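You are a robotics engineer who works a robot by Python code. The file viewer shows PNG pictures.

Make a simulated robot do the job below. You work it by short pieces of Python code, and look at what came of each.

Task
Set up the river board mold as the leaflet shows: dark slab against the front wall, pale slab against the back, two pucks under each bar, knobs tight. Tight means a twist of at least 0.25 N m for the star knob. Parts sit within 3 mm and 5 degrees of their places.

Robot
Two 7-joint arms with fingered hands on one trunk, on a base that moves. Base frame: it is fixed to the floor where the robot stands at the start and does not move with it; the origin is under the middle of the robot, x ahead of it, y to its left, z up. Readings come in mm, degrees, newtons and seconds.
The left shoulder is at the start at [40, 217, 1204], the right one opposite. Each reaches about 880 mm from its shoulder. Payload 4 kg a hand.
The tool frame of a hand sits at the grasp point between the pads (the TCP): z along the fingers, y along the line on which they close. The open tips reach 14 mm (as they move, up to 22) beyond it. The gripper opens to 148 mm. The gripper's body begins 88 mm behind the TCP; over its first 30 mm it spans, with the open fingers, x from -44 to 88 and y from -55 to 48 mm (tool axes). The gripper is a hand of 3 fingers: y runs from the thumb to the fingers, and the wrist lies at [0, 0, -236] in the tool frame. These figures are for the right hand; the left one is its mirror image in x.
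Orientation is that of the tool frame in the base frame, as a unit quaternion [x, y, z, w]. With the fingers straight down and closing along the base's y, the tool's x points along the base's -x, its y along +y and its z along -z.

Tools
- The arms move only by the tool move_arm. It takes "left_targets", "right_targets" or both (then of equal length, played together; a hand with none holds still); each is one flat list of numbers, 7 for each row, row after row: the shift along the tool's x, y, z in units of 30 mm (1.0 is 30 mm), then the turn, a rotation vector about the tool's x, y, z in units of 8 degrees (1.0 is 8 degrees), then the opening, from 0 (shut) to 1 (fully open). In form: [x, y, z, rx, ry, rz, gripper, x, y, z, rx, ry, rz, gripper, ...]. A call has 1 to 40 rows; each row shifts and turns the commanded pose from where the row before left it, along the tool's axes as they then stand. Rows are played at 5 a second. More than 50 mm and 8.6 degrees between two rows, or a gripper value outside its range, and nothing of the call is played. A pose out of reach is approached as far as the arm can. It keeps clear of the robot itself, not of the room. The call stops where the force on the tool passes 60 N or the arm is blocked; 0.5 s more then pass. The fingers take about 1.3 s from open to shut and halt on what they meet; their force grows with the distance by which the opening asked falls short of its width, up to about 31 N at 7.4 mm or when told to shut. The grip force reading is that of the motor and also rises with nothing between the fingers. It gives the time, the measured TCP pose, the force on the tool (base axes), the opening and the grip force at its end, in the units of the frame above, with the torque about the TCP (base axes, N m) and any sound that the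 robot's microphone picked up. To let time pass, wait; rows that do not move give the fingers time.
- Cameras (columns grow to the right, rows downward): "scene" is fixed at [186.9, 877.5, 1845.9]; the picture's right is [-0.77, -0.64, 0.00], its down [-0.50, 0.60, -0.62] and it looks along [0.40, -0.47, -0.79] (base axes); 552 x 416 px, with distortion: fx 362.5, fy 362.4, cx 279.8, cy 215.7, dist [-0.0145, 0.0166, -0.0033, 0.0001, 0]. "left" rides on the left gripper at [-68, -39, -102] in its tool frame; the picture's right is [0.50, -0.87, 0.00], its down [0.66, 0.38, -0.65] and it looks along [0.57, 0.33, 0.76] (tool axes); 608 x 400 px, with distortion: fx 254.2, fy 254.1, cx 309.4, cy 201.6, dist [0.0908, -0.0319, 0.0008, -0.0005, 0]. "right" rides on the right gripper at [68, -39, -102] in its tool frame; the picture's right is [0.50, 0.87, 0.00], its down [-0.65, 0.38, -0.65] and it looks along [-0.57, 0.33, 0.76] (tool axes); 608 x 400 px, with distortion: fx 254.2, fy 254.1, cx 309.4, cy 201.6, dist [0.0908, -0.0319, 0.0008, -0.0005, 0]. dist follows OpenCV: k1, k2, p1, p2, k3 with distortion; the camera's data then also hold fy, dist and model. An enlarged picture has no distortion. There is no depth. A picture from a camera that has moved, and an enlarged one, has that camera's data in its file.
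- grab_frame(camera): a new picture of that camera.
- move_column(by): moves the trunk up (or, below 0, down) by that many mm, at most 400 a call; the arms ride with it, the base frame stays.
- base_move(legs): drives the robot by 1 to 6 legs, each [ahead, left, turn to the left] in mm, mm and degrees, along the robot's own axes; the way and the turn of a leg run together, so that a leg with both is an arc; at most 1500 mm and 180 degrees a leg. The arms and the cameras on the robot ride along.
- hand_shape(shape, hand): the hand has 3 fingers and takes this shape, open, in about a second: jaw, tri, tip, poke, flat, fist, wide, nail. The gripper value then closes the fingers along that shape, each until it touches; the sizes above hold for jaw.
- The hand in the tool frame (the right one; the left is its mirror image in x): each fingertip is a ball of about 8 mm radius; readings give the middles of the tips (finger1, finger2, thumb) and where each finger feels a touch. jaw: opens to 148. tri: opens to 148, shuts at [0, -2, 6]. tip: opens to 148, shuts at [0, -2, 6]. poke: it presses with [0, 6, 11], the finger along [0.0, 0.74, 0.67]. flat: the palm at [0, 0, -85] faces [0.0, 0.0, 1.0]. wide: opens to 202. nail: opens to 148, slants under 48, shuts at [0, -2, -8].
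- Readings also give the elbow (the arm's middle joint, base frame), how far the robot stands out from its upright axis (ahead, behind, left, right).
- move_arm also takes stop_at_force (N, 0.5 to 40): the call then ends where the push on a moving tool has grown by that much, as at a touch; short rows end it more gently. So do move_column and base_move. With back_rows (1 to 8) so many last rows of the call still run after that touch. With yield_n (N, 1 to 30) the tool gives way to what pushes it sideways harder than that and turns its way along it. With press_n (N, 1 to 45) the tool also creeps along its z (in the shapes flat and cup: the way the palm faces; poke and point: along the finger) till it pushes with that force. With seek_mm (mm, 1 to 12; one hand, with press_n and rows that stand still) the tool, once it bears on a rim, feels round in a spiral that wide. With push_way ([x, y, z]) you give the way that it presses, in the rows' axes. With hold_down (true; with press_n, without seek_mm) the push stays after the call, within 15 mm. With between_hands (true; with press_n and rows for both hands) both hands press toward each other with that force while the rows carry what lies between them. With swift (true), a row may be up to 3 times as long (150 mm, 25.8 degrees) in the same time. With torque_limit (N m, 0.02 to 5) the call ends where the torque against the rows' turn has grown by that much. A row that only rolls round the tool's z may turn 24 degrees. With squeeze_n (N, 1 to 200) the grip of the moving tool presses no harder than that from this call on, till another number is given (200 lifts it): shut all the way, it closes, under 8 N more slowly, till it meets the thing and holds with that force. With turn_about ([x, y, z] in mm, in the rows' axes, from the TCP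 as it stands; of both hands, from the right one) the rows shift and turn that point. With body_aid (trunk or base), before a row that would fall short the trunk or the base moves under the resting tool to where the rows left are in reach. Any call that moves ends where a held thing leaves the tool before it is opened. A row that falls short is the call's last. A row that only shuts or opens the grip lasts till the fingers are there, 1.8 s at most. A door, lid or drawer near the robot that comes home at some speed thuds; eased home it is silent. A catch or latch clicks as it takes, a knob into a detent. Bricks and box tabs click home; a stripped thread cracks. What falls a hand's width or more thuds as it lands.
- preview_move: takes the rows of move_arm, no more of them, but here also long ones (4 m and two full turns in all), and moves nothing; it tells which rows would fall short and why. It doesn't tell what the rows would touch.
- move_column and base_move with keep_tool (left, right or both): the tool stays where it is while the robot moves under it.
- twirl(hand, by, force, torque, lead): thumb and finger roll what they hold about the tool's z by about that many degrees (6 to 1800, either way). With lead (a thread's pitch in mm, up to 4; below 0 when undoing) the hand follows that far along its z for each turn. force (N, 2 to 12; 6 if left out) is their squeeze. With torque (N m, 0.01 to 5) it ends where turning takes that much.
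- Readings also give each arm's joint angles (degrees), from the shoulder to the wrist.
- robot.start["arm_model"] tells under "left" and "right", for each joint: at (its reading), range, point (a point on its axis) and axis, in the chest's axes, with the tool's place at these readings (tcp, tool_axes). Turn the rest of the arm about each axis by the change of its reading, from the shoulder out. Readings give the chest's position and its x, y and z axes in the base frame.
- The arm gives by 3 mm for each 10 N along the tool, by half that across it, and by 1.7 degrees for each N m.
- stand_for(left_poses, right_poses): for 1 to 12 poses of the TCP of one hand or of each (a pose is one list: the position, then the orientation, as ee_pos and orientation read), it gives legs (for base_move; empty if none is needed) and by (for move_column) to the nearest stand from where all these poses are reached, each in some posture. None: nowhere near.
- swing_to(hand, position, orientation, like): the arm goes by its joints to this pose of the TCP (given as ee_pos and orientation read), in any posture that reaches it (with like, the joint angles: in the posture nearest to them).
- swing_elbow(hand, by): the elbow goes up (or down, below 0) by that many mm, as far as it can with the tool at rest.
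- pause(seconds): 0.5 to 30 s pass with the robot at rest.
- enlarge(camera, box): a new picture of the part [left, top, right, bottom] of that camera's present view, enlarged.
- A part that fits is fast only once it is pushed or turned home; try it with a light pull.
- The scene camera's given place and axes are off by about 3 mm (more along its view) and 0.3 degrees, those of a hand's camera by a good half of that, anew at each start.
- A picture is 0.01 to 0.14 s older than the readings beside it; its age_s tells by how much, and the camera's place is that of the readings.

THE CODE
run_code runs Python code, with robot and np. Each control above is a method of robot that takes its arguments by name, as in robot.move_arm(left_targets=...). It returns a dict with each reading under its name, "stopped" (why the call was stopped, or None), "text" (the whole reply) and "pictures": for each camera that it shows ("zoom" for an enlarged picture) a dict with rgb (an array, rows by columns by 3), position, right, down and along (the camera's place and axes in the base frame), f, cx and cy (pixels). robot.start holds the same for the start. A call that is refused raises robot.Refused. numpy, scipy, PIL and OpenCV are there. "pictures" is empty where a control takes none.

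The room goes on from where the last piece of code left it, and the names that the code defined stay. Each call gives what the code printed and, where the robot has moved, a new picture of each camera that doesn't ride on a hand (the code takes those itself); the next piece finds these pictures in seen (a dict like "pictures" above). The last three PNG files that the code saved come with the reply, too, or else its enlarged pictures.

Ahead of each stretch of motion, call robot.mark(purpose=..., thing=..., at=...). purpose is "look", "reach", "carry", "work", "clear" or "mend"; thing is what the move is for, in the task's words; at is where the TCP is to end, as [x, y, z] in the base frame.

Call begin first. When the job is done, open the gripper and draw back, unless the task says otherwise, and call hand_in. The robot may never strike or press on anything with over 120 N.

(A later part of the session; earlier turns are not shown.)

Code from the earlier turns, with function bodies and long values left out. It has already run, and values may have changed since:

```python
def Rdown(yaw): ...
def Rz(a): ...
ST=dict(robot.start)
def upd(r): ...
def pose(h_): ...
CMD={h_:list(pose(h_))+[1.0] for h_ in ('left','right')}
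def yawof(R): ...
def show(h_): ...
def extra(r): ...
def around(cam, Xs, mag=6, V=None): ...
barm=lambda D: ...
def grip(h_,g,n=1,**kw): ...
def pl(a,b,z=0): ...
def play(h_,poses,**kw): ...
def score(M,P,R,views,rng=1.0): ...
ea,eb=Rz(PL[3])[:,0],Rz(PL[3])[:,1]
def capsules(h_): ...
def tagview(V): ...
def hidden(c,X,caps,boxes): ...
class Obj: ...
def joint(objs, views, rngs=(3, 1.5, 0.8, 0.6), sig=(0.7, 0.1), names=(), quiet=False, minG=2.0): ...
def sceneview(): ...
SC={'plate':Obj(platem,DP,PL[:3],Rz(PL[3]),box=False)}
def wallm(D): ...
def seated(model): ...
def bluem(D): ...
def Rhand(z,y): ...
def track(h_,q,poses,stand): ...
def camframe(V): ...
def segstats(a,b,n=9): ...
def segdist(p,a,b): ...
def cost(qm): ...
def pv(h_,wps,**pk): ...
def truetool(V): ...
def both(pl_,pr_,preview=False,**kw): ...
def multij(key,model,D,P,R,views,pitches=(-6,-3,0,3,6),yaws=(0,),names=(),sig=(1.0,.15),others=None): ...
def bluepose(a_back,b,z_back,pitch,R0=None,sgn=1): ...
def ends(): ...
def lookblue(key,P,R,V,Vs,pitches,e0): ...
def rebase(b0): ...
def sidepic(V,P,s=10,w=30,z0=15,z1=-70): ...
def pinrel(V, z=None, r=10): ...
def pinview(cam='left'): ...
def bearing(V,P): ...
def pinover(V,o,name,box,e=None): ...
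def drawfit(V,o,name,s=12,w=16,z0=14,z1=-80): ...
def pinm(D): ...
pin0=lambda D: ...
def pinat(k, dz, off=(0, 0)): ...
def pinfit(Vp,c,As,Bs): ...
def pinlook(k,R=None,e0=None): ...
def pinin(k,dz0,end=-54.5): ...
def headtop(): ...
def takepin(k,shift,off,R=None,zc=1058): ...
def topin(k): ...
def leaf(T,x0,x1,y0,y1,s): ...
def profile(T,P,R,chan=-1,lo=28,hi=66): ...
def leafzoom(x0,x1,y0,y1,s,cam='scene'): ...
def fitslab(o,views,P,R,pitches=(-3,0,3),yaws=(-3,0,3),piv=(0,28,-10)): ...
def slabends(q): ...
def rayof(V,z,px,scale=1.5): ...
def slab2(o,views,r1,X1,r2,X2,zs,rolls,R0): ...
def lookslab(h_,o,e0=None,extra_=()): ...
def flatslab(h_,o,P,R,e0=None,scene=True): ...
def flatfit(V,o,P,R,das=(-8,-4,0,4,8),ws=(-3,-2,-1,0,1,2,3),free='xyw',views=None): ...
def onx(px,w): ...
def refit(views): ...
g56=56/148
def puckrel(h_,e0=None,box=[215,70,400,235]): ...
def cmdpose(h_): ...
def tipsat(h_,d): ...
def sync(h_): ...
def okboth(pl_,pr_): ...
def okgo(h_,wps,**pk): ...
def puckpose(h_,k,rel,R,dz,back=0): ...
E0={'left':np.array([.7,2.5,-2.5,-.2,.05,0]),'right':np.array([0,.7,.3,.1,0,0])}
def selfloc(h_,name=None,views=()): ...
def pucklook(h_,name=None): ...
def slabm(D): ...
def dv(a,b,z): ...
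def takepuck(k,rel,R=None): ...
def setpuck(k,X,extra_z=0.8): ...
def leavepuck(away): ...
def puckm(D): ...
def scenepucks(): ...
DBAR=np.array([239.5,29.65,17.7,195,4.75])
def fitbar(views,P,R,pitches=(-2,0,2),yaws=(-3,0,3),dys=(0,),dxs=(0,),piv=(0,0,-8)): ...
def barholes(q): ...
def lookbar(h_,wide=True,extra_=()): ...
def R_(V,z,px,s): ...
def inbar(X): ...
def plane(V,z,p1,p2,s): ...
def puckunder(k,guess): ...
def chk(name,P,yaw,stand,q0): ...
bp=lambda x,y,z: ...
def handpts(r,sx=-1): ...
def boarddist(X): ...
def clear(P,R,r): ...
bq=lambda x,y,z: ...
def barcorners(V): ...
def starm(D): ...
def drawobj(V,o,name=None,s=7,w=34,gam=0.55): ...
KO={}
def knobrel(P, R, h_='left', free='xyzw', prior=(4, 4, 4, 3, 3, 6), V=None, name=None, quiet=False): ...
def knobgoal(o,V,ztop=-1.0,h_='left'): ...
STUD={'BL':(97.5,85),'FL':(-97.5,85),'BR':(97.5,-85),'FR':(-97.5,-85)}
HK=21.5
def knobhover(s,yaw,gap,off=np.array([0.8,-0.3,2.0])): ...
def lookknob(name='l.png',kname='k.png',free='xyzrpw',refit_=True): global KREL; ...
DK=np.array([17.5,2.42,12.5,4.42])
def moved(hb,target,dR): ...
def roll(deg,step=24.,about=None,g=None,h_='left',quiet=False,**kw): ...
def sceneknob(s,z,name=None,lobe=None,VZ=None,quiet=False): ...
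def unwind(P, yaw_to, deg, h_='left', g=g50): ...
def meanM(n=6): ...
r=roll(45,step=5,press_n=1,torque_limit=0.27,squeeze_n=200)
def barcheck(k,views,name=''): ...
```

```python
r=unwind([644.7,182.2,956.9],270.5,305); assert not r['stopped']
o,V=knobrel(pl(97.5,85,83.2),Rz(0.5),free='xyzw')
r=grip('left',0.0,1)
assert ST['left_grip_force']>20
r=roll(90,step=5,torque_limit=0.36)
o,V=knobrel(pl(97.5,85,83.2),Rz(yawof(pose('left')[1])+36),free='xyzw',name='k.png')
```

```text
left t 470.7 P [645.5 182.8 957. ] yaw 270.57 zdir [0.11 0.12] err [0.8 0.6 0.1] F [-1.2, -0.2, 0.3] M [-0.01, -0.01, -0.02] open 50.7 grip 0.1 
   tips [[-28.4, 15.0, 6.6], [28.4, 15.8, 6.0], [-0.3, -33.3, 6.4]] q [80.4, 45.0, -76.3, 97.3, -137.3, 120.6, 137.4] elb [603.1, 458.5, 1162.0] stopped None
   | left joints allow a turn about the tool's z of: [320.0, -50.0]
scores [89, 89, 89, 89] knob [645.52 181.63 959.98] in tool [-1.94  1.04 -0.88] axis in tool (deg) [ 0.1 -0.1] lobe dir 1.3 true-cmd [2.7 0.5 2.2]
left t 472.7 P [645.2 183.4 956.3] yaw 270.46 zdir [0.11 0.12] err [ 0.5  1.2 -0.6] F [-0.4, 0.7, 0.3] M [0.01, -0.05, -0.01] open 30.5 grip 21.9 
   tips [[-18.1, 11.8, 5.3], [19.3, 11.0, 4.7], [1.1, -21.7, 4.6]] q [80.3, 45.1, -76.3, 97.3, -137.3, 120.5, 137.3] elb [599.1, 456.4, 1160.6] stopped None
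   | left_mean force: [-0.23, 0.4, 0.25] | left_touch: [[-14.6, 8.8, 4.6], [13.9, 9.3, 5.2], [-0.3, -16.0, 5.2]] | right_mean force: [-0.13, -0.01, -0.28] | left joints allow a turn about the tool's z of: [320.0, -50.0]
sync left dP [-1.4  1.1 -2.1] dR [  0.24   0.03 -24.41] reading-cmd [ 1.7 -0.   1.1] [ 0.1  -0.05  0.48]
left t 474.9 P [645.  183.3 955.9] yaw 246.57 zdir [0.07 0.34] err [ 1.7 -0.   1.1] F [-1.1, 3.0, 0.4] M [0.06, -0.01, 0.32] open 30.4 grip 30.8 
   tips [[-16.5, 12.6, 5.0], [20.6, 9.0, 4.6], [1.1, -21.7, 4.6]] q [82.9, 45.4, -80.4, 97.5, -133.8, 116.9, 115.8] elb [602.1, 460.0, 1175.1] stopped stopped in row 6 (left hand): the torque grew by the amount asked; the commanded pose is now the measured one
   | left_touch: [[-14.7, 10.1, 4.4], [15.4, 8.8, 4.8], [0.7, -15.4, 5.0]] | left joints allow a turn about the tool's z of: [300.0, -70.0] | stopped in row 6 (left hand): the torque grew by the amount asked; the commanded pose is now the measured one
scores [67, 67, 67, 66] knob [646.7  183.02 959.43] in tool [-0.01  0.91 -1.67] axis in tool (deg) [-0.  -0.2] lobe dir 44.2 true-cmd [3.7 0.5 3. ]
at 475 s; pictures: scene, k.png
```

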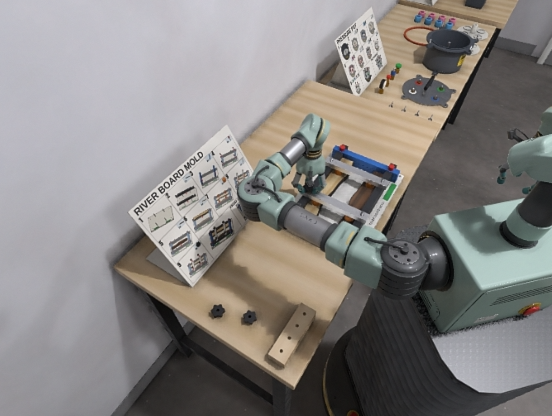

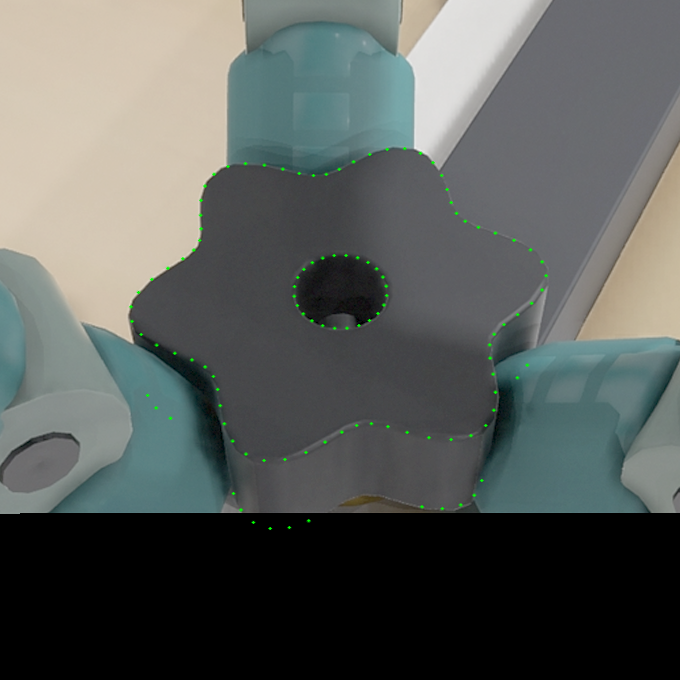

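```python
r=roll(12,step=3,torque_limit=0.14)
def lobe(s,guess=None,name=None):
    X=pl(*STUD[s],83.2); V=tagview(around('left',[X,X-[0,0,12]],3)); V.err=E0['left'].copy()
    pt,Rt=truetool(V); X2=pt+Rt@np.array([-1,.3,-1.]); sc=[(score(starm(DK),X2+d,Rz(a),[V],1.5),a) for a in range(0,60,4) for d in([0,0,0],[0,0,1.5],[0,0,-1.5])]
    o,V=knobrel(X2,Rz(max(sc)[1]),free='xyzw',V=V,name=name); return o,V
o,V=lobe('BL')
```

```text
sync left dP [0.5 0.4 0.3] dR [ 0.03 -0.08 -7.04] reading-cmd [ 1.4 -0.5  0.8] [-0.01  0.18  0.58]
left t 476.2 P [645.3 183.2 955.9] yaw 239.62 zdir [-0.05  0.25] err [ 1.4 -0.5  0.8] F [-0.1, 1.1, -0.6] M [-0.01, -0.04, 0.43] open 30.3 grip 31.1 
   tips [[-17.6, 12.4, 4.9], [20.6, 9.5, 4.8], [1.1, -21.7, 4.6]] q [83.7, 45.4, -81.6, 97.3, -132.9, 116.1, 109.4] elb [603.1, 463.0, 1176.6] stopped stopped in row 4 (left hand): the torque grew by the amount asked; the commanded pose is now the measured one
   | left_touch: [[-14.2, 8.8, 5.2], [15.5, 7.9, 5.6], [1.1, -14.9, 4.6]] | left joints allow a turn about the tool's z of: [290.0, -80.0] | stopped in row 4 (left hand): the torque grew by the amount asked; the commanded pose is now the measured one
scores [75, 75, 74, 74] knob [645.27 181.7  960.71] in tool [-0.73  0.67 -2.11] axis in tool (deg) [ 0.  -0.3] lobe dir 36.1 true-cmd [ 2.4 -1.8  3.5]
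at 476 s; pictures: scene, 3351_zoom.png
```

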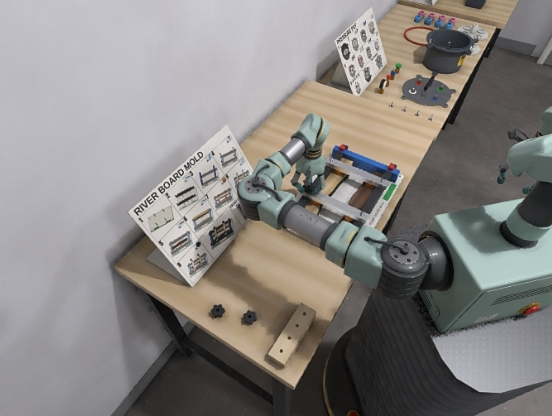

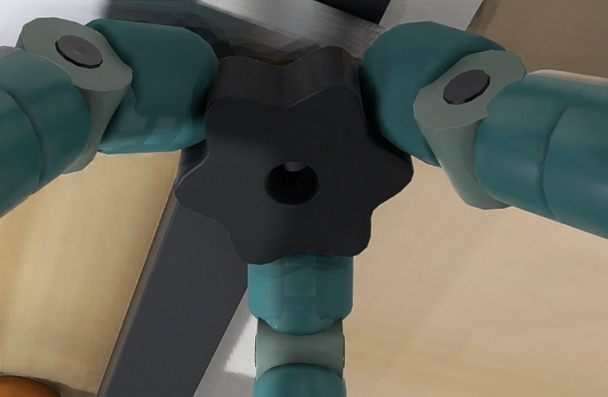

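```python
TIGHT={'BL':(0.43,36.1)}
P0,R0,_=CMD['left']
robot.mark(purpose='clear',thing='first star knob',at=(P0+[0,0,40]).tolist())
G=KO['k2'].P+[-1.0,0.0,-2.0]
wps=[(P0+[0,0,42],None,None),(np.array([590,430,995.]),Rdown(236),None),(G+[0,0,62],Rdown(233),None),(G,None,None)]
print(pv('left',wps))
grip('left',g56,1)
robot.mark(purpose='reach',thing='second star knob',at=G.tolist())
okgo('left',wps,blend=24,v1=4)
o,V=knobrel(KO['k2'].P,KO['k2'].R,name='k.png')
```

```text
(17, 'every row is in reach')
left t 478.1 P [645.  183.8 955.5] yaw 238.9 zdir [0.2 0.3] err [1.1 0.1 0.4] F [-0.3, 0.6, 0.8] M [-0.02, -0.02, 0.04] open 56.9 grip 0.0 
   tips [[-31.0, 18.1, 5.3], [31.2, 18.0, 5.5], [-0.2, -34.9, 5.7]] q [83.7, 45.5, -81.8, 97.4, -132.8, 116.0, 108.8] elb [605.6, 461.8, 1174.7] stopped None
   | left_mean force: [-0.07, 0.17, 0.08] | right_mean force: [-0.01, -0.17, -0.1] | left joints allow a turn about the tool's z of: [290.0, -80.0]
left t 482.6 P [512.6 619.5 880.1] yaw 233.02 zdir [0.04 0.11] err [ 1.5 -0.9  0.7] F [-0.1, 0.4, -0.1] M [0.0, -0.03, -0.05] open 56.9 grip 0.1 
   tips [[-31.0, 18.1, 5.3], [31.2, 18.0, 5.5], [-0.2, -34.9, 5.7]] q [83.9, 119.9, -105.6, 129.5, -126.2, 85.5, 76.3] elb [312.2, 793.8, 1208.0] stopped None
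   | left joints allow a turn about the tool's z of: [270.0, -130.0]
scores [101, 100, 100, 100] knob [512.83 618.08 880.31] in tool [-1.32  1.35  1.78] axis in tool (deg) [ 0. -0.] lobe dir 23.0 true-cmd [ 3.6 -2.   2.7]
at 483 s; pictures: scene, k.png
```

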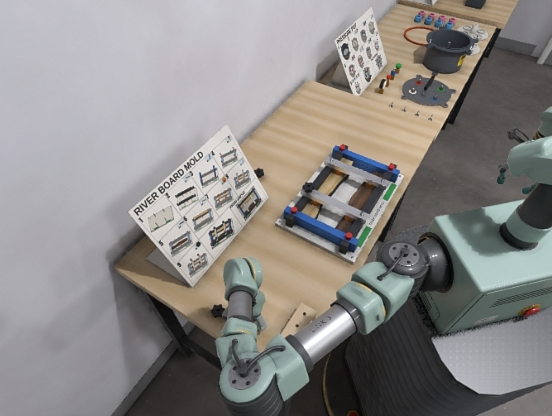

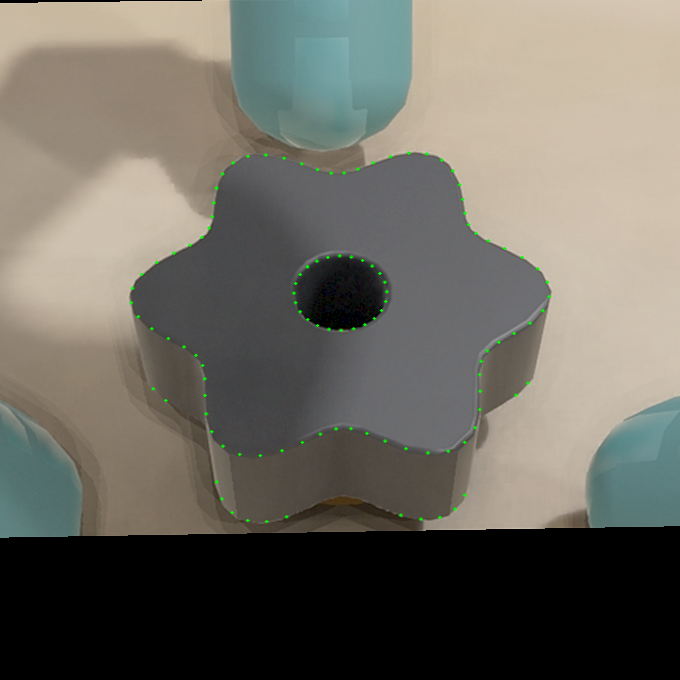

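```python
G=knobgoal(o,V,ztop=-0.7); G[:2]=CMD['left'][0][:2]+0.5*(G[:2]-CMD['left'][0][:2]); print(G)
r=play('left',[[G,CMD['left'][1],48/148],[G,CMD['left'][1],0.0],[G,CMD['left'][1],0.0]],squeeze_n=15)
assert ST['left_grip_force']>12 and 26<ST['left_opening']<34
o,V=knobrel(o.P,o.R,free='xyzrpw',name='k.png'); pt,Rt=truetool(V); KREL=(Rt.T@(o.P-pt),Rt.T@o.R)
b=ST['robot x, y, heading']; stand=[b[0],b[1],b[2],ST['chest position'][2]]
for y in(240,260,280): chk('FL',pl(-97.5,85,100),y,stand,[70,50,-70,125,-140,120,150])
for y in(240,260,280): chk('FR',pl(-97.5,-85,100),y,stand,[70,50,-70,125,-140,120,150])
```

```text
[510.17271873 620.2198149  876.92962042]
left t 484.4 P [509.8 618.6 877.2] yaw 233.02 zdir [0.04 0.11] err [-0.4 -1.6  0.3] F [-0.2, -0.5, 0.1] M [0.0, -0.01, 0.01] open 32.1 grip 15.1 
   tips [[-19.2, 10.7, 4.8], [18.8, 10.9, 4.8], [-0.1, -21.3, 5.3]] q [84.0, 119.8, -106.3, 129.7, -126.5, 85.0, 76.8] elb [314.5, 795.3, 1206.6] stopped None
   | left_mean force: [0.13, -0.52, -0.24] | left_touch: [[-15.2, 8.8, 4.6], [15.4, 8.7, 4.7], [0.3, -15.9, 5.5]] | right_mean force: [0.13, -0.5, -0.28] | left joints allow a turn about the tool's z of: [270.0, -130.0]
scores [69, 69, 68, 68] knob [511.62 618.11 880.65] in tool [-1.23  0.62 -1.8 ] axis in tool (deg) [0.5 0.3] lobe dir 23.4 true-cmd [ 2.8 -2.4  1.9]
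FL 240 err 0.0 [  87.   34.  -84.  127. -128.  116.  151.] elbow [ 606.  388. 1190.]
FL 260 err 0.0 [  86.   34.  -83.  127. -129.  118.  170.] elbow [ 606.  387. 1184.]
FL 280 err 0.3 [  71.   30.  -64.  127. -153.  147.  170.] elbow [ 593.  374. 1110.]
FR 240 err 0.0 [  88.   12.  -84.   89. -131.  117.  135.] elbow [ 561.  253. 1190.]
FR 260 err 0.0 [  88.   12.  -84.   89. -131.  117.  155.] elbow [ 561.  253. 1190.]
FR 280 err 0.1 [  84.   11.  -78.   89. -140.  125.  170.] elbow [ 558.  250. 1168.]
at 484 s; pictures: scene, k.png
```

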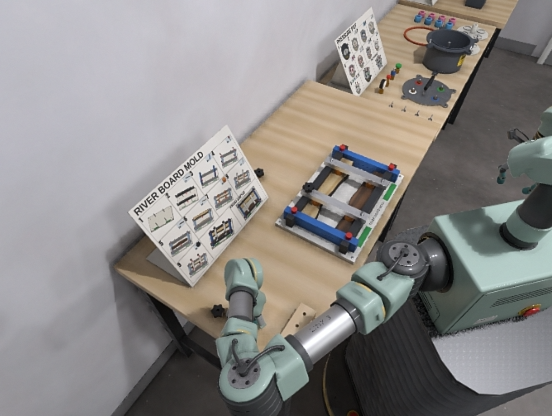

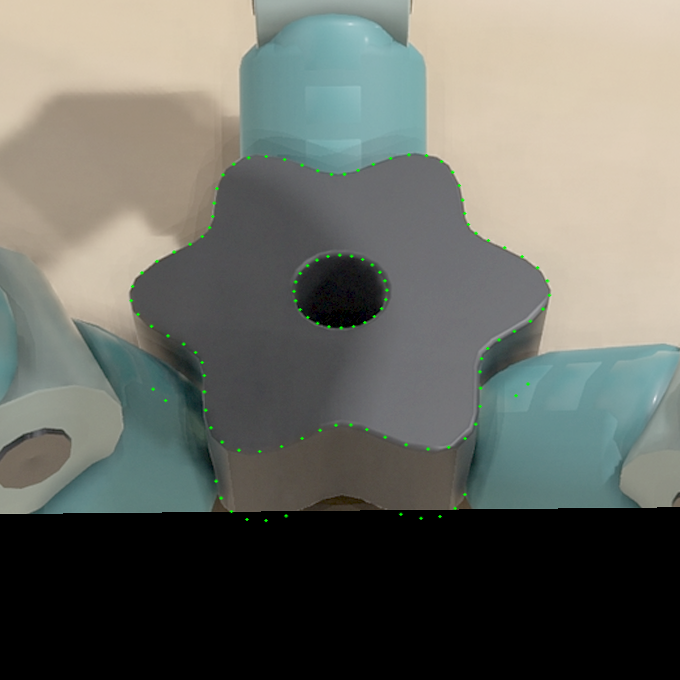

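```python
P0=CMD['left'][0]; H,RH=knobhover('FL',262,5,off=np.array([0.6,-0.3,2.0])); print(H)
wps=[(P0+[0,0,45],None,None),(np.array([585,450,995.]),Rdown(242),None),(np.array([520,255,998.]),Rdown(255),None),(H+[8,12,18],Rdown(262),None),(H,RH,None)]
robot.mark(purpose='carry',thing='second star knob',at=H.tolist())
okgo('left',wps,blend=40,v1=4)
o,V=lookknob()
```

```text
[452.80209531 156.72945739 976.61978121]
left t 489.1 P [453.7 156.5 976.5] yaw 262.09 zdir [0.02 0.23] err [ 0.9 -0.2 -0.1] F [-0.2, 0.4, -1.1] M [0.0, 0.0, -0.01] open 31.1 grip 15.1 
   tips [[-19.2, 10.7, 4.8], [18.8, 10.9, 4.8], [0.1, -22.6, 5.0]] q [81.5, 34.0, -76.9, 127.2, -135.1, 125.9, 167.0] elb [600.9, 388.4, 1164.8] stopped None
   | left_touch: [[-14.3, 7.6, 5.2], [15.4, 9.2, 4.7], [-0.3, -16.7, 4.4]] | left joints allow a turn about the tool's z of: [360.0, -30.0]
  view err [[0.5, 4.45, -1.98, -0.06, 0.1, 0.07]] [('l', 'plate', 33, 14), ('l', 'back', 51, 42), ('l', 'front', 29, 17), ('l', 'blueL', 84, 68), ('l', 'blueR', 17, 17), ('l', 'dark', 37, 19), ('l', 'pale', 16, 15), ('l', 'bar1', 39, 27), ('l', 'bar2', 25, 16)]
scores [81, 81, 81, 81] knob [453.68 155.6  980.1 ] in tool [-1.26  0.49 -1.5 ] axis in tool (deg) [0.  0.5] lobe dir 51.5 true-cmd [ 2.2 -0.8  2. ]
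  knob top [-95.98  84.4  102.48] [43.51 -0.72  0.38] hub bottom [-95.88  84.69  80.98] axis tilt a,b [-0.26 -0.77]
at 489 s; pictures: scene, l.png, k.png
```

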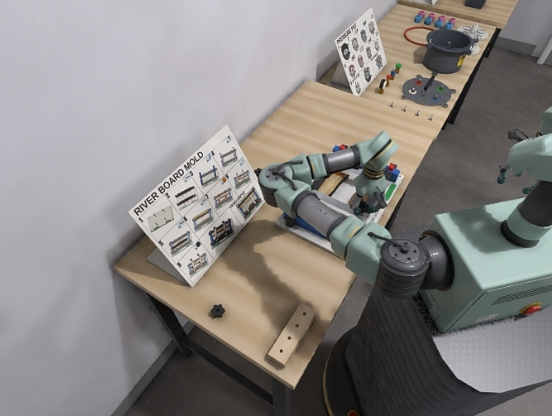

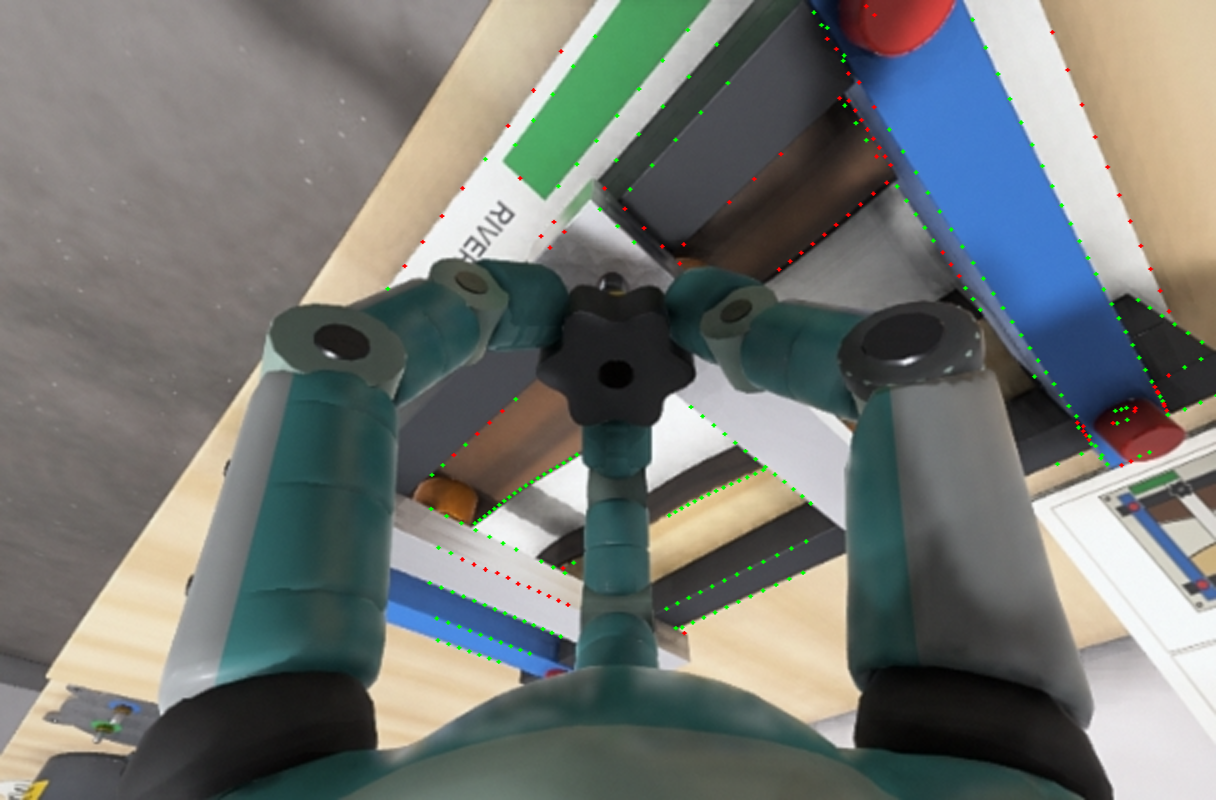

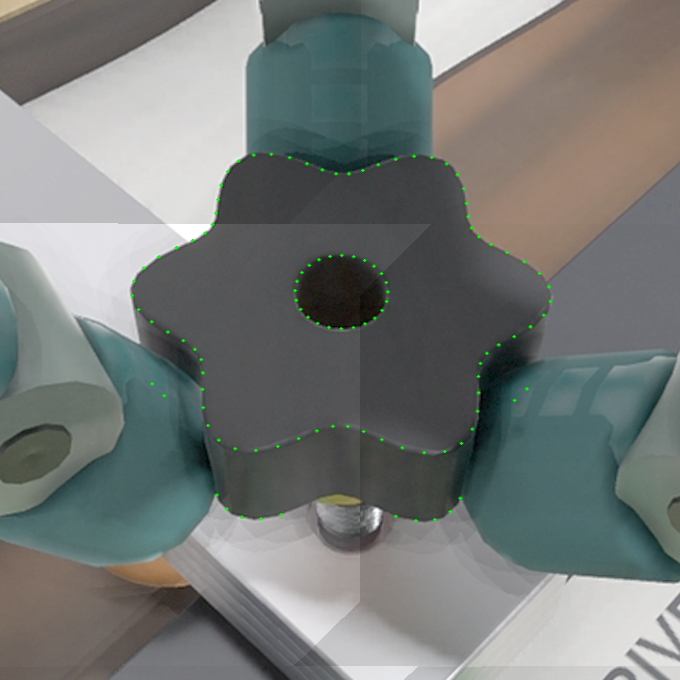

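```python
def lowerknob(s,o,zend=66.0,f=4):
    P0,R0,_=CMD['left']; hb=o.P-o.R[:,2]*HK
    Pa=P0+pl(*STUD[s],78.5)-hb; Pb=P0+pl(*STUD[s],zend)-hb; print((Pa-P0).round(2),(Pb-P0).round(2))
    return okgo('left',[(Pa,None,None),(Pb,None,None)],v=2.5,v0=1.5,v1=1.5,acc=0.5,blend=1,kw=dict(stop_at_force=f))
r=lowerknob('FL',o)
o,V=lookknob(name=None)
```

```text
[-1.65  0.09 -2.48] [ -1.65   0.09 -14.98]
left t 490.8 P [450.8 156.1 970.3] yaw 262.09 zdir [0.02 0.23] err [-0.4 -0.7  0. ] F [-0.7, -0.3, 2.0] M [-0.03, -0.05, 0.01] open 31.6 grip 14.1 
   tips [[-19.2, 10.7, 4.8], [18.8, 10.9, 4.8], [0.1, -22.6, 5.0]] q [80.7, 34.0, -77.3, 127.5, -135.8, 125.5, 167.4] elb [597.8, 389.8, 1158.5] stopped stopped in row 6 (left hand): the force on the tool changed by as much as was asked; the commanded pose now lies on the row's line, as far along as the tool got
   | left_touch: [[-14.7, 8.2, 5.3], [15.2, 7.3, 4.7], [0.3, -17.2, 4.5]] | left joints allow a turn about the tool's z of: [360.0, -30.0] | stopped in row 6 (left hand): the force on the tool changed by as much as was asked; the commanded pose now lies on the row's line, as far along as the tool got
  view err [[0.79, 3.56, -2.34, 0.0, 0.05, 0.14]] [('l', 'plate', 31, 19), ('l', 'back', 50, 40), ('l', 'front', 34, 23), ('l', 'blueL', 93, 76), ('l', 'blueR', 14, 14), ('l', 'dark', 34, 17), ('l', 'pale', 21, 20), ('l', 'bar1', 41, 31), ('l', 'bar2', 20, 14)]
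scores [79, 79, 79, 79] knob [452.76 156.93 974.33] in tool [-0.92  0.09 -1.84] axis in tool (deg) [ 0.7 -0.3] lobe dir 52.1 true-cmd [2.5 0.1 2.2]
  knob top [-96.71  85.84  96.71] [44.15  0.42  0.57] hub bottom [-96.97  85.89  75.21] axis tilt a,b [ 0.7  -0.12]
at 491 s; pictures: scene, k.png
```

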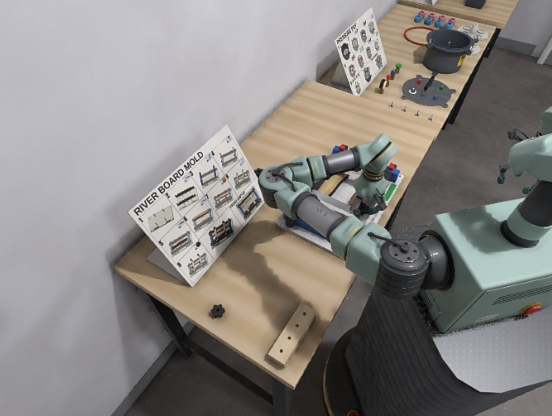

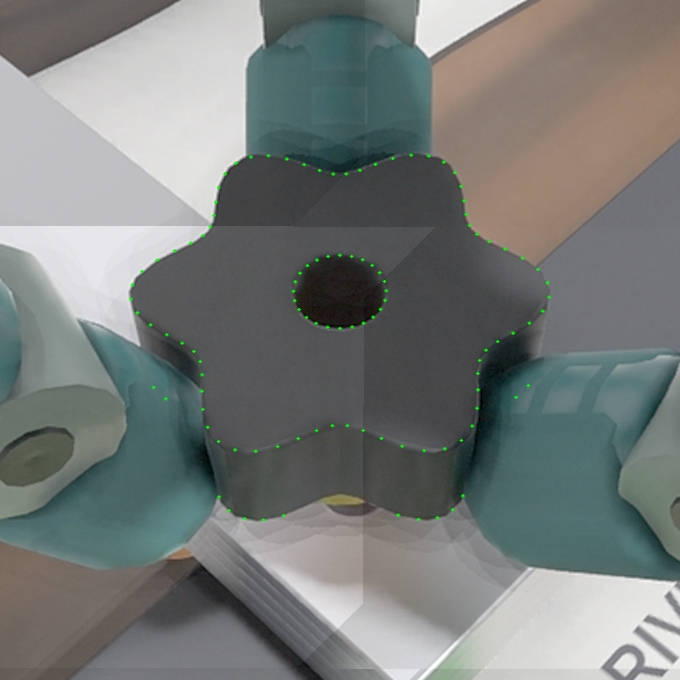

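```python
P0=CMD['left'][0]; d=-0.6*ea-1.0*eb
r=okgo('left',[(P0+d+[0,0,0.3],None,None),(P0+d+[0,0,-9.2],None,None)],v=2,v0=0.7,v1=1.5,acc=0.5,blend=0.3,kw=dict(stop_at_force=4))
o,V=lookknob(name=None)
```

```text
left t 492.7 P [452.1 155.2 960.4] yaw 262.09 zdir [0.02 0.23] err [ 1.4 -0.5 -0.7] F [2.7, 0.7, -0.3] M [0.06, 0.0, -0.01] open 31.6 grip 14.9 
   tips [[-19.2, 10.7, 4.8], [18.8, 10.9, 4.8], [0.1, -22.6, 5.0]] q [79.8, 33.7, -78.0, 127.2, -136.9, 124.9, 167.7] elb [596.2, 389.3, 1151.5] stopped None
   | left_touch: [[-13.6, 7.7, 5.2], [14.7, 8.2, 5.4], [-0.4, -16.8, 4.8]] | left joints allow a turn about the tool's z of: [360.0, -30.0]
  view err [[0.12, 3.2, -1.22, -0.05, 0.11, 0.16]] [('l', 'plate', 32, 18), ('l', 'back', 41, 30), ('l', 'front', 33, 19), ('l', 'blueL', 101, 81), ('l', 'blueR', 4, 4), ('l', 'dark', 34, 18), ('l', 'pale', 25, 24), ('l', 'bar1', 30, 18), ('l', 'bar2', 20, 13)]
scores [79, 79, 79, 79] knob [452.89 154.88 965.35] in tool [-0.72  0.11 -1.65] axis in tool (deg) [ 0.6 -0. ] lobe dir 52.1 true-cmd [ 2.9 -0.8  2.6]
  knob top [-96.86  83.79  87.74] [44.13  0.04  0.67] hub bottom [-97.05  83.96  66.24] axis tilt a,b [ 0.5  -0.45]
at 493 s; pictures: scene, k.png
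```

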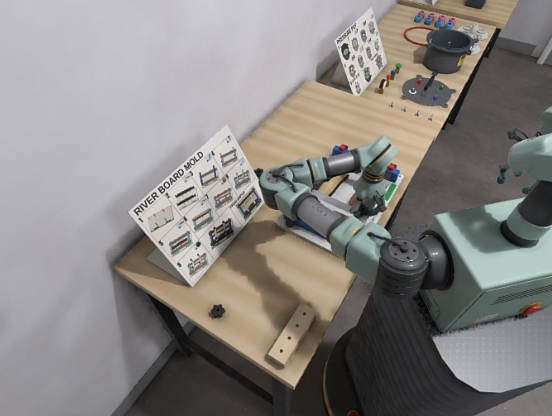

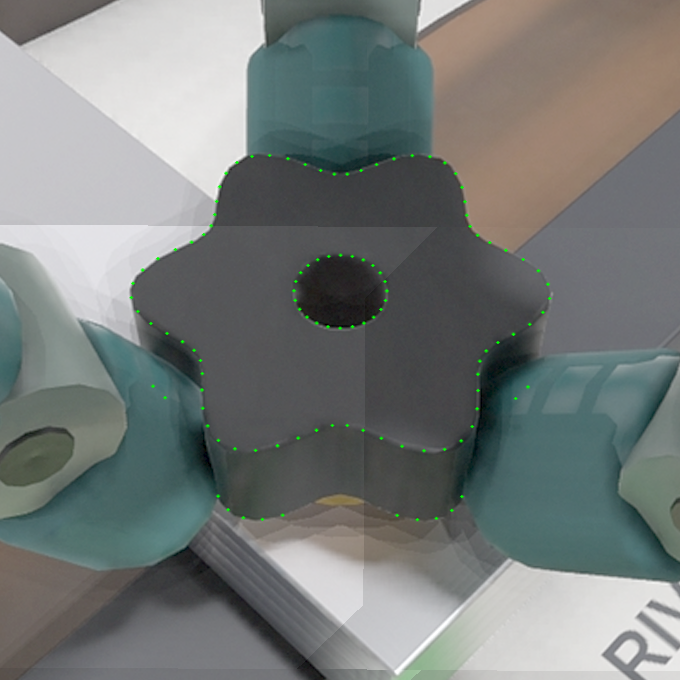

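```python
def roll(deg,step=24.,shift=None,g=None,h_='left',**kw):
    g=CMD[h_][2] if g is None else g; rows=[]
    if shift is not None:
        rows=list(CMD[h_][1].T@np.array(shift,float)/30)+[0,0,np.sign(deg)*1.0,g]; deg-=np.sign(deg)*8
    n=int(np.ceil(abs(deg)/step-1e-6)); rows=[float(x) for x in rows]+[0,0,0,0,0,deg/n/8,g]*n
    t=robot.preview_move(**{h_+'_targets':rows})['text']
    if not t.startswith('every row is in reach'): raise RuntimeError(t)
    r=upd(robot.move_arm(**{h_+'_targets':rows},**kw)); CMD[h_][2]=g
    sync(h_); show(h_); extra(r); return r
robot.mark(purpose='work',thing='second star knob',at=CMD['left'][0].tolist())
r=roll(336,step=22,shift=[0.8,0.3,0],press_n=3,torque_limit=0.15)
o,V=lookknob(name=None)
```

```text
sync left dP [ 1.2 -1.5 -1.2] dR [ 0.03  0.04 23.94] reading-cmd [-0.1  1.2  1.8] [ 0.21 -0.01 -0.31]
left t 496.9 P [451.8 155.4 961.7] yaw 285.63 zdir [-0.03  0.23] err [-0.1  1.2  1.8] F [-1.2, 0.2, 1.0] M [0.01, 0.04, 0.04] open 31.5 grip 15.0 
   tips [[-19.2, 10.7, 4.8], [18.8, 10.9, 4.8], [0.1, -22.6, 5.0]] q [112.1, 29.6, -118.9, 127.1, -106.0, 76.7, -147.5] elb [582.6, 374.0, 1315.7] stopped None
   | left_touch: [[-15.7, 8.4, 4.4], [15.4, 8.1, 5.2], [0.2, -16.6, 5.5]] | left joints allow a turn about the tool's z of: [20.0, -360.0]
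  view err [[-0.12, 2.88, -1.89, -0.14, 0.33, -0.2]] [('l', 'plate', 73, 65), ('l', 'back', 22, 15), ('l', 'front', 69, 62), ('l', 'blueL', 42, 34), ('l', 'blueR', 38, 33), ('l', 'dark', 21, 15), ('l', 'pale', 29, 26), ('l', 'bar1', 50, 36), ('l', 'bar2', 82, 60)]
scores [77, 77, 77, 77] knob [453.06 155.08 964.16] in tool [-1.01  0.16 -1.6 ] axis in tool (deg) [0.5 0. ] lobe dir 16.7 true-cmd [2.1 1.3 2.7]
  knob top [-96.67  83.97  86.54] [68.69 -0.11  0.47] hub bottom [-96.81  84.07  65.04] axis tilt a,b [ 0.39 -0.27]
at 497 s; pictures: scene, k.png
```

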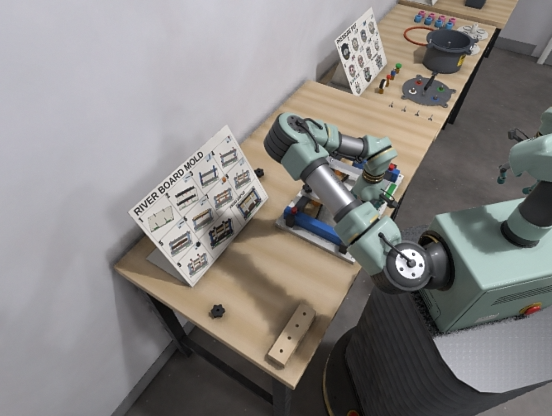

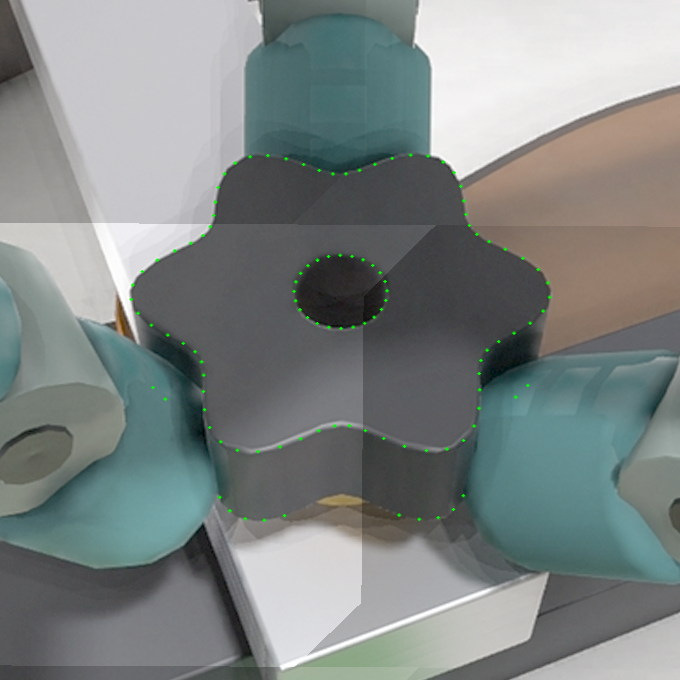

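```python
def stroke(xy,z,yaw_to,back=300,deg=300,step=22,**kw):
    r=unwind([xy[0],xy[1],z],yaw_to,back)
    if r['stopped']: raise RuntimeError('unwind stopped')
    r=grip('left',0.0,1)
    if not(ST['left_grip_force']>9 and 26<ST['left_opening']<36): raise RuntimeError('odd grip')
    return roll(deg,step=step,press_n=1,torque_limit=0.1,**kw)
for i in range(3):
    r=stroke([451.6,155.4],961.3-1.04*i,226.7)
    if r['stopped']: break
o,V=lookknob(name=None,free='xyzw')
```

```text
left t 500.3 P [450.3 156.  962.4] yaw 227.08 zdir [-0.11  0.04] err [-1.3  0.6  1.1] F [1.1, -0.2, -1.2] M [-0.03, -0.03, 0.02] open 50.6 grip 0.1 
   tips [[-29.2, 17.4, 5.6], [27.4, 17.1, 6.1], [-0.4, -32.9, 6.4]] q [83.0, 34.5, -81.5, 127.6, -132.8, 119.7, 135.9] elb [600.7, 393.3, 1166.0] stopped None
   | left joints allow a turn about the tool's z of: [320.0, -60.0]
left t 501.8 P [450.2 155.7 962.1] yaw 226.93 zdir [-0.11  0.04] err [-1.4  0.3  0.8] F [0.0, 0.5, -0.3] M [0.03, -0.05, 0.04] open 29.2 grip 10.4 
   tips [[-19.0, 10.6, 6.4], [20.9, 11.7, 6.5], [-0.1, -22.7, 5.5]] q [83.0, 34.5, -81.6, 127.6, -132.7, 119.6, 135.8] elb [600.7, 393.3, 1166.0] stopped None
   | left_mean force: [0.06, -0.01, 0.11] | left_touch: [[-14.5, 7.7, 5.8], [15.4, 8.4, 6.4], [0.7, -16.3, 5.7]] | right_mean force: [-0.11, 0.12, 0.17] | left joints allow a turn about the tool's z of: [320.0, -60.0]
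sync left dP [-0.4  1.4 -1.1] dR [-0.02  0.01 60.04] reading-cmd [ 0.1 -1.6 -0.2] [-0.34  0.07 -0.06]
left t 505.6 P [451.3 155.2 960. ] yaw 286.68 zdir [-0.06 -0.36] err [ 0.1 -1.6 -0.2] F [-1.6, -3.1, 1.6] M [-0.05, 0.0, 0.04] open 29.8 grip 14.7 
   tips [[-18.7, 11.1, 5.4], [19.9, 12.6, 6.1], [-0.7, -20.4, 5.7]] q [111.7, 30.3, -118.1, 127.8, -106.9, 77.1, -146.2] elb [584.3, 376.2, 1309.8] stopped None
   | left_touch: [[-14.2, 7.1, 5.0], [15.6, 9.3, 6.2], [-0.1, -16.1, 4.5]] | left joints allow a turn about the tool's z of: [20.0, -360.0]
left t 509.0 P [451.4 154.5 959.4] yaw 226.72 zdir [0.04 0.11] err [-0.2 -0.9 -0.9] F [0.1, -0.2, 0.2] M [0.0, 0.03, 0.05] open 49.9 grip 0.0 
   tips [[-29.2, 16.2, 5.9], [29.9, 16.9, 5.6], [0.2, -32.3, 5.8]] q [81.4, 34.2, -80.6, 127.1, -134.7, 121.2, 134.4] elb [600.9, 390.7, 1161.4] stopped None
   | left joints allow a turn about the tool's z of: [320.0, -60.0]
left t 510.6 P [453.4 155.1 958.8] yaw 226.72 zdir [-0.06  0.15] err [ 1.8 -0.3 -1.5] F [-0.2, 0.9, -0.1] M [-0.01, -0.02, 0.07] open 30.3 grip 15.5 
   tips [[-20.1, 11.3, 5.1], [18.3, 11.3, 5.9], [-0.3, -22.4, 4.9]] q [81.3, 34.1, -80.7, 127.0, -134.7, 121.1, 134.4] elb [600.9, 390.7, 1161.4] stopped None
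   | left_mean force: [-0.21, 0.27, -0.06] | left_touch: [[-15.2, 8.3, 5.1], [14.2, 9.2, 6.2], [0.2, -16.9, 5.0]] | right_mean force: [0.11, -0.13, 0.01] | left joints allow a turn about the tool's z of: [320.0, -60.0]
sync left dP [ 0.6 -1.  -3.5] dR [ 0.01 -0.   59.93] reading-cmd [-0.2 -0.2  0.8] [-0.02  0.11  0.16]
left t 514.6 P [452.  154.2 957.6] yaw 286.8 zdir [-0.11 -0.02] err [-0.2 -0.2  0.8] F [1.4, 2.7, 1.1] M [0.01, 0.0, -0.01] open 30.9 grip 15.0 
   tips [[-20.1, 11.3, 5.1], [18.9, 10.9, 4.4], [-0.3, -22.4, 4.9]] q [110.9, 30.0, -118.3, 127.1, -107.2, 77.1, -146.3] elb [584.7, 372.3, 1305.6] stopped None
   | left_touch: [[-15.4, 7.6, 5.0], [14.3, 8.4, 5.3], [0.0, -17.4, 3.9]] | left joints allow a turn about the tool's z of: [20.0, -360.0]
left t 518.0 P [450.6 156.1 958.7] yaw 226.72 zdir [-0.17  0.19] err [-1.   0.7 -0.5] F [-0.5, -0.6, 0.3] M [-0.03, 0.05, -0.01] open 50.2 grip 0.0 
   tips [[-28.1, 15.9, 5.8], [28.8, 16.6, 6.4], [0.4, -32.8, 5.5]] q [80.2, 34.2, -79.2, 127.2, -135.9, 122.9, 133.2] elb [598.1, 388.1, 1156.1] stopped None
   | left joints allow a turn about the tool's z of: [320.0, -60.0]
left t 519.6 P [451.5 155.4 958.8] yaw 226.57 zdir [-0.17  0.19] err [-0.1  0.  -0.4] F [-0.9, 0.3, -0.1] M [-0.01, 0.0, 0.04] open 30.1 grip 10.2 
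   tips [[-20.6, 12.4, 4.8], [21.0, 11.4, 6.2], [-0.3, -21.2, 5.0]] q [80.2, 34.2, -79.3, 127.1, -135.9, 122.8, 133.0] elb [598.1, 388.1, 1156.1] stopped None
   | left_mean force: [-0.02, -0.08, 0.22] | left_touch: [[-15.2, 9.3, 5.2], [15.4, 9.0, 5.8], [0.1, -16.4, 5.0]] | right_mean force: [0.07, 0.14, -0.02] | left joints allow a turn about the tool's z of: [320.0, -60.0]
sync left dP [-0.   0.1 -2.4] dR [ 0.   -0.01 59.95] reading-cmd [0.8 0.  1. ] [-0.09 -0.24  0.14]
left t 523.5 P [452.4 155.5 957.8] yaw 286.79 zdir [ 0.24 -0.08] err [0.8 0.  1. ] F [-1.7, 0.2, 0.2] M [0.06, 0.02, 0.01] open 30.1 grip 10.5 
   tips [[-20.6, 12.4, 4.8], [21.0, 11.4, 6.2], [0.3, -21.0, 5.5]] q [110.5, 30.1, -117.7, 127.5, -108.1, 78.0, -146.0] elb [586.4, 377.9, 1306.3] stopped None
   | left_touch: [[-14.8, 9.0, 5.6], [15.2, 8.5, 6.1], [0.6, -16.1, 5.4]] | left joints allow a turn about the tool's z of: [30.0, -360.0]
  view err [[0.48, 4.61, -1.83, -0.02, 0.15, 0.04]] [('l', 'plate', 80, 67), ('l', 'back', 22, 14), ('l', 'front', 70, 62), ('l', 'blueL', 48, 38), ('l', 'blueR', 36, 33), ('l', 'dark', 22, 16), ('l', 'pale', 26, 24), ('l', 'bar1', 50, 37), ('l', 'bar2', 84, 62)]
scores [75, 74, 74, 74] knob [453.08 155.12 961.04] in tool [-0.91  0.93 -1.47] axis in tool (deg) [0.5 0. ] lobe dir 21.4 true-cmd [2.1 0.8 2.7]
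  knob top [-96.64  84.01  83.43] [73.47  0.06  0.24] hub bottom [-96.74  84.01  61.93] axis tilt a,b [ 0.25 -0.01]
at 524 s; pictures: scene, k.png
```

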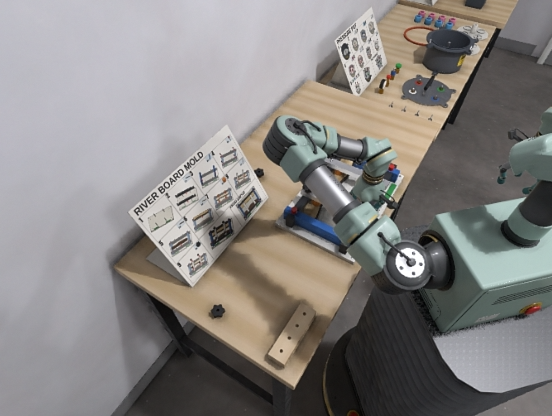

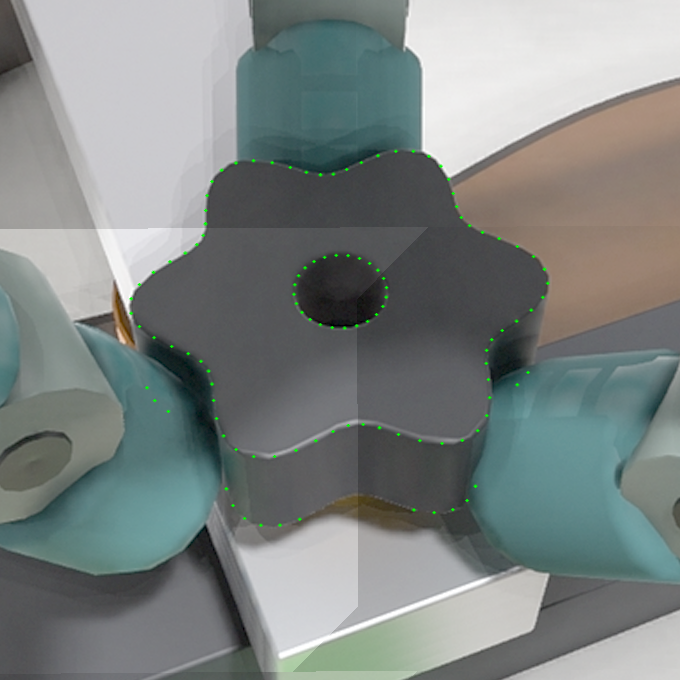

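```python
def finish(xy,z,yaw_to,back,fast):
    r=unwind([xy[0],xy[1],z],yaw_to,back)
    if r['stopped']: raise RuntimeError('unwind stopped')
    r=grip('left',0.0,1,squeeze_n=200)
    if not(ST['left_grip_force']>15 and 26<ST['left_opening']<40): raise RuntimeError('odd grip')
    return roll(fast,step=14,press_n=1,torque_limit=0.12)
r=finish([451.6,155.4],958.0,246,320,310)
o,V=lobe('FL',name='k.png')
```

```text
left t 527.1 P [451.9 154.5 958. ] yaw 245.99 zdir [-0.06  0.25] err [ 0.3 -0.9  0. ] F [0.7, 0.6, -0.1] M [0.02, -0.01, -0.02] open 49.9 grip 0.1 
   tips [[-27.7, 16.5, 6.5], [27.8, 16.7, 5.6], [0.4, -33.2, 5.7]] q [76.5, 33.4, -74.8, 127.2, -141.0, 129.0, 148.5] elb [596.8, 389.2, 1138.6] stopped None
   | left joints allow a turn about the tool's z of: [340.0, -40.0]
left t 529.1 P [452.4 156.3 956.6] yaw 245.87 zdir [0.02 0.11] err [ 0.8  0.9 -1.4] F [1.7, 1.0, 1.0] M [0.01, 0.0, -0.06] open 30.8 grip 21.2 
   tips [[-20.3, 11.9, 5.1], [18.5, 11.2, 5.8], [0.0, -21.2, 6.0]] q [76.5, 33.5, -75.0, 127.2, -141.0, 128.8, 148.3] elb [596.8, 389.2, 1138.6] stopped None
   | left_mean force: [0.5, 0.28, 0.3] | left_touch: [[-14.6, 9.7, 5.1], [15.4, 8.3, 4.9], [-1.0, -15.6, 5.9]] | right_mean force: [0.16, 0.04, -0.05] | left joints allow a turn about the tool's z of: [340.0, -40.0]
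sync left dP [-0.3  0.4 -3.2] dR [ 0.05 -0.18 66.44] reading-cmd [2.2 2.  1.3] [ 0.17 -0.01 -0.5 ]
left t 534.4 P [453.5 157.8 956.1] yaw 311.94 zdir [0.13 0.3 ] err [2.2 2.  1.3] F [0.8, 2.2, 1.0] M [-0.05, -0.01, -0.02] open 31.1 grip 31.2 
   tips [[-20.9, 10.5, 5.1], [17.1, 12.2, 4.7], [0.0, -21.2, 6.0]] q [108.2, 31.0, -115.2, 127.3, -109.9, 81.2, -121.9] elb [590.8, 378.6, 1294.5] stopped stopped in row 23 (left hand): the torque grew by the amount asked; the commanded pose is now the measured one
   | left_touch: [[-16.9, 9.1, 4.3], [14.5, 9.8, 5.4], [-0.5, -15.8, 5.0]] | left joints allow a turn about the tool's z of: [50.0, -330.0] | stopped in row 23 (left hand): the torque grew by the amount asked; the commanded pose is now the measured one
scores [74, 74, 73, 73] knob [452.81 156.57 958.95] in tool [-2.21  1.14 -2.39] axis in tool (deg) [ 0.3 -0.1] lobe dir 30.2 true-cmd [2.4 3.1 1.7]
at 534 s; pictures: scene, k.png
```

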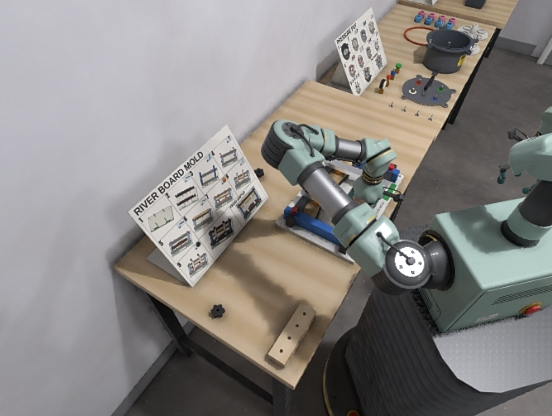

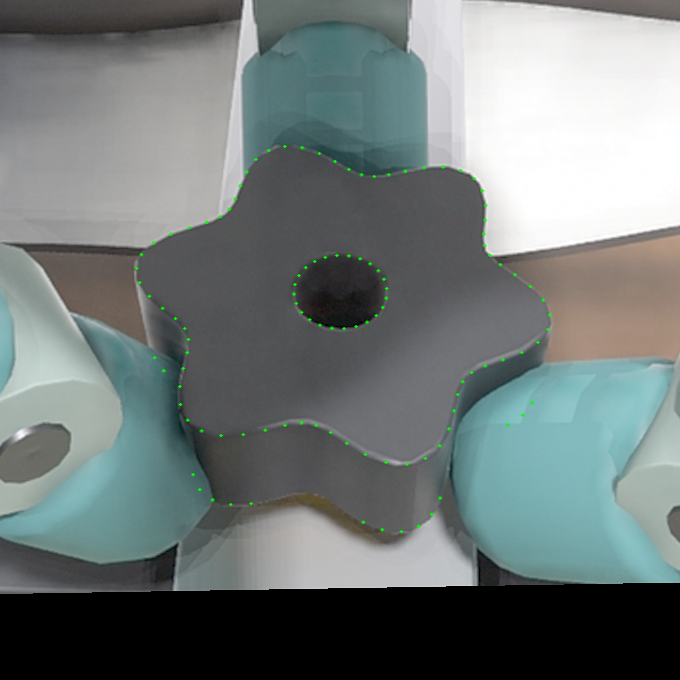

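```python
r=roll(46,step=3.5,torque_limit=0.43)
o,V=lobe('FL',name='k.png')
```

```text
sync left dP [ 0.1 -0.3  0.2] dR [  0.21   0.06 -28.25] reading-cmd [-0.7  1.3  1. ] [ 0.09 -0.02  0.63]
left t 538.1 P [450.6 156.8 956. ] yaw 284.82 zdir [0.18 0.37] err [-0.7  1.3  1. ] F [0.4, 2.7, 0.4] M [0.01, 0.0, 0.37] open 31.3 grip 30.7 
   tips [[-17.7, 11.6, 4.2], [19.3, 11.6, 4.4], [0.0, -21.2, 6.0]] q [110.1, 29.7, -117.7, 127.1, -108.2, 78.4, -148.2] elb [586.5, 374.0, 1304.3] stopped stopped in row 10 (left hand): the torque grew by the amount asked; the commanded pose is now the measured one
   | left_touch: [[-14.1, 9.6, 4.0], [14.8, 8.6, 4.5], [0.2, -15.4, 4.6]] | left joints allow a turn about the tool's z of: [20.0, -360.0] | stopped in row 10 (left hand): the torque grew by the amount asked; the commanded pose is now the measured one
scores [76, 76, 75, 75] knob [453.36 155.37 959.9 ] in tool [-1.07  0.85 -2.57] axis in tool (deg) [ 0.4 -0.5] lobe dir 12.9 true-cmd [2.9 1.  2.4]
at 538 s; pictures: scene, k.png
```

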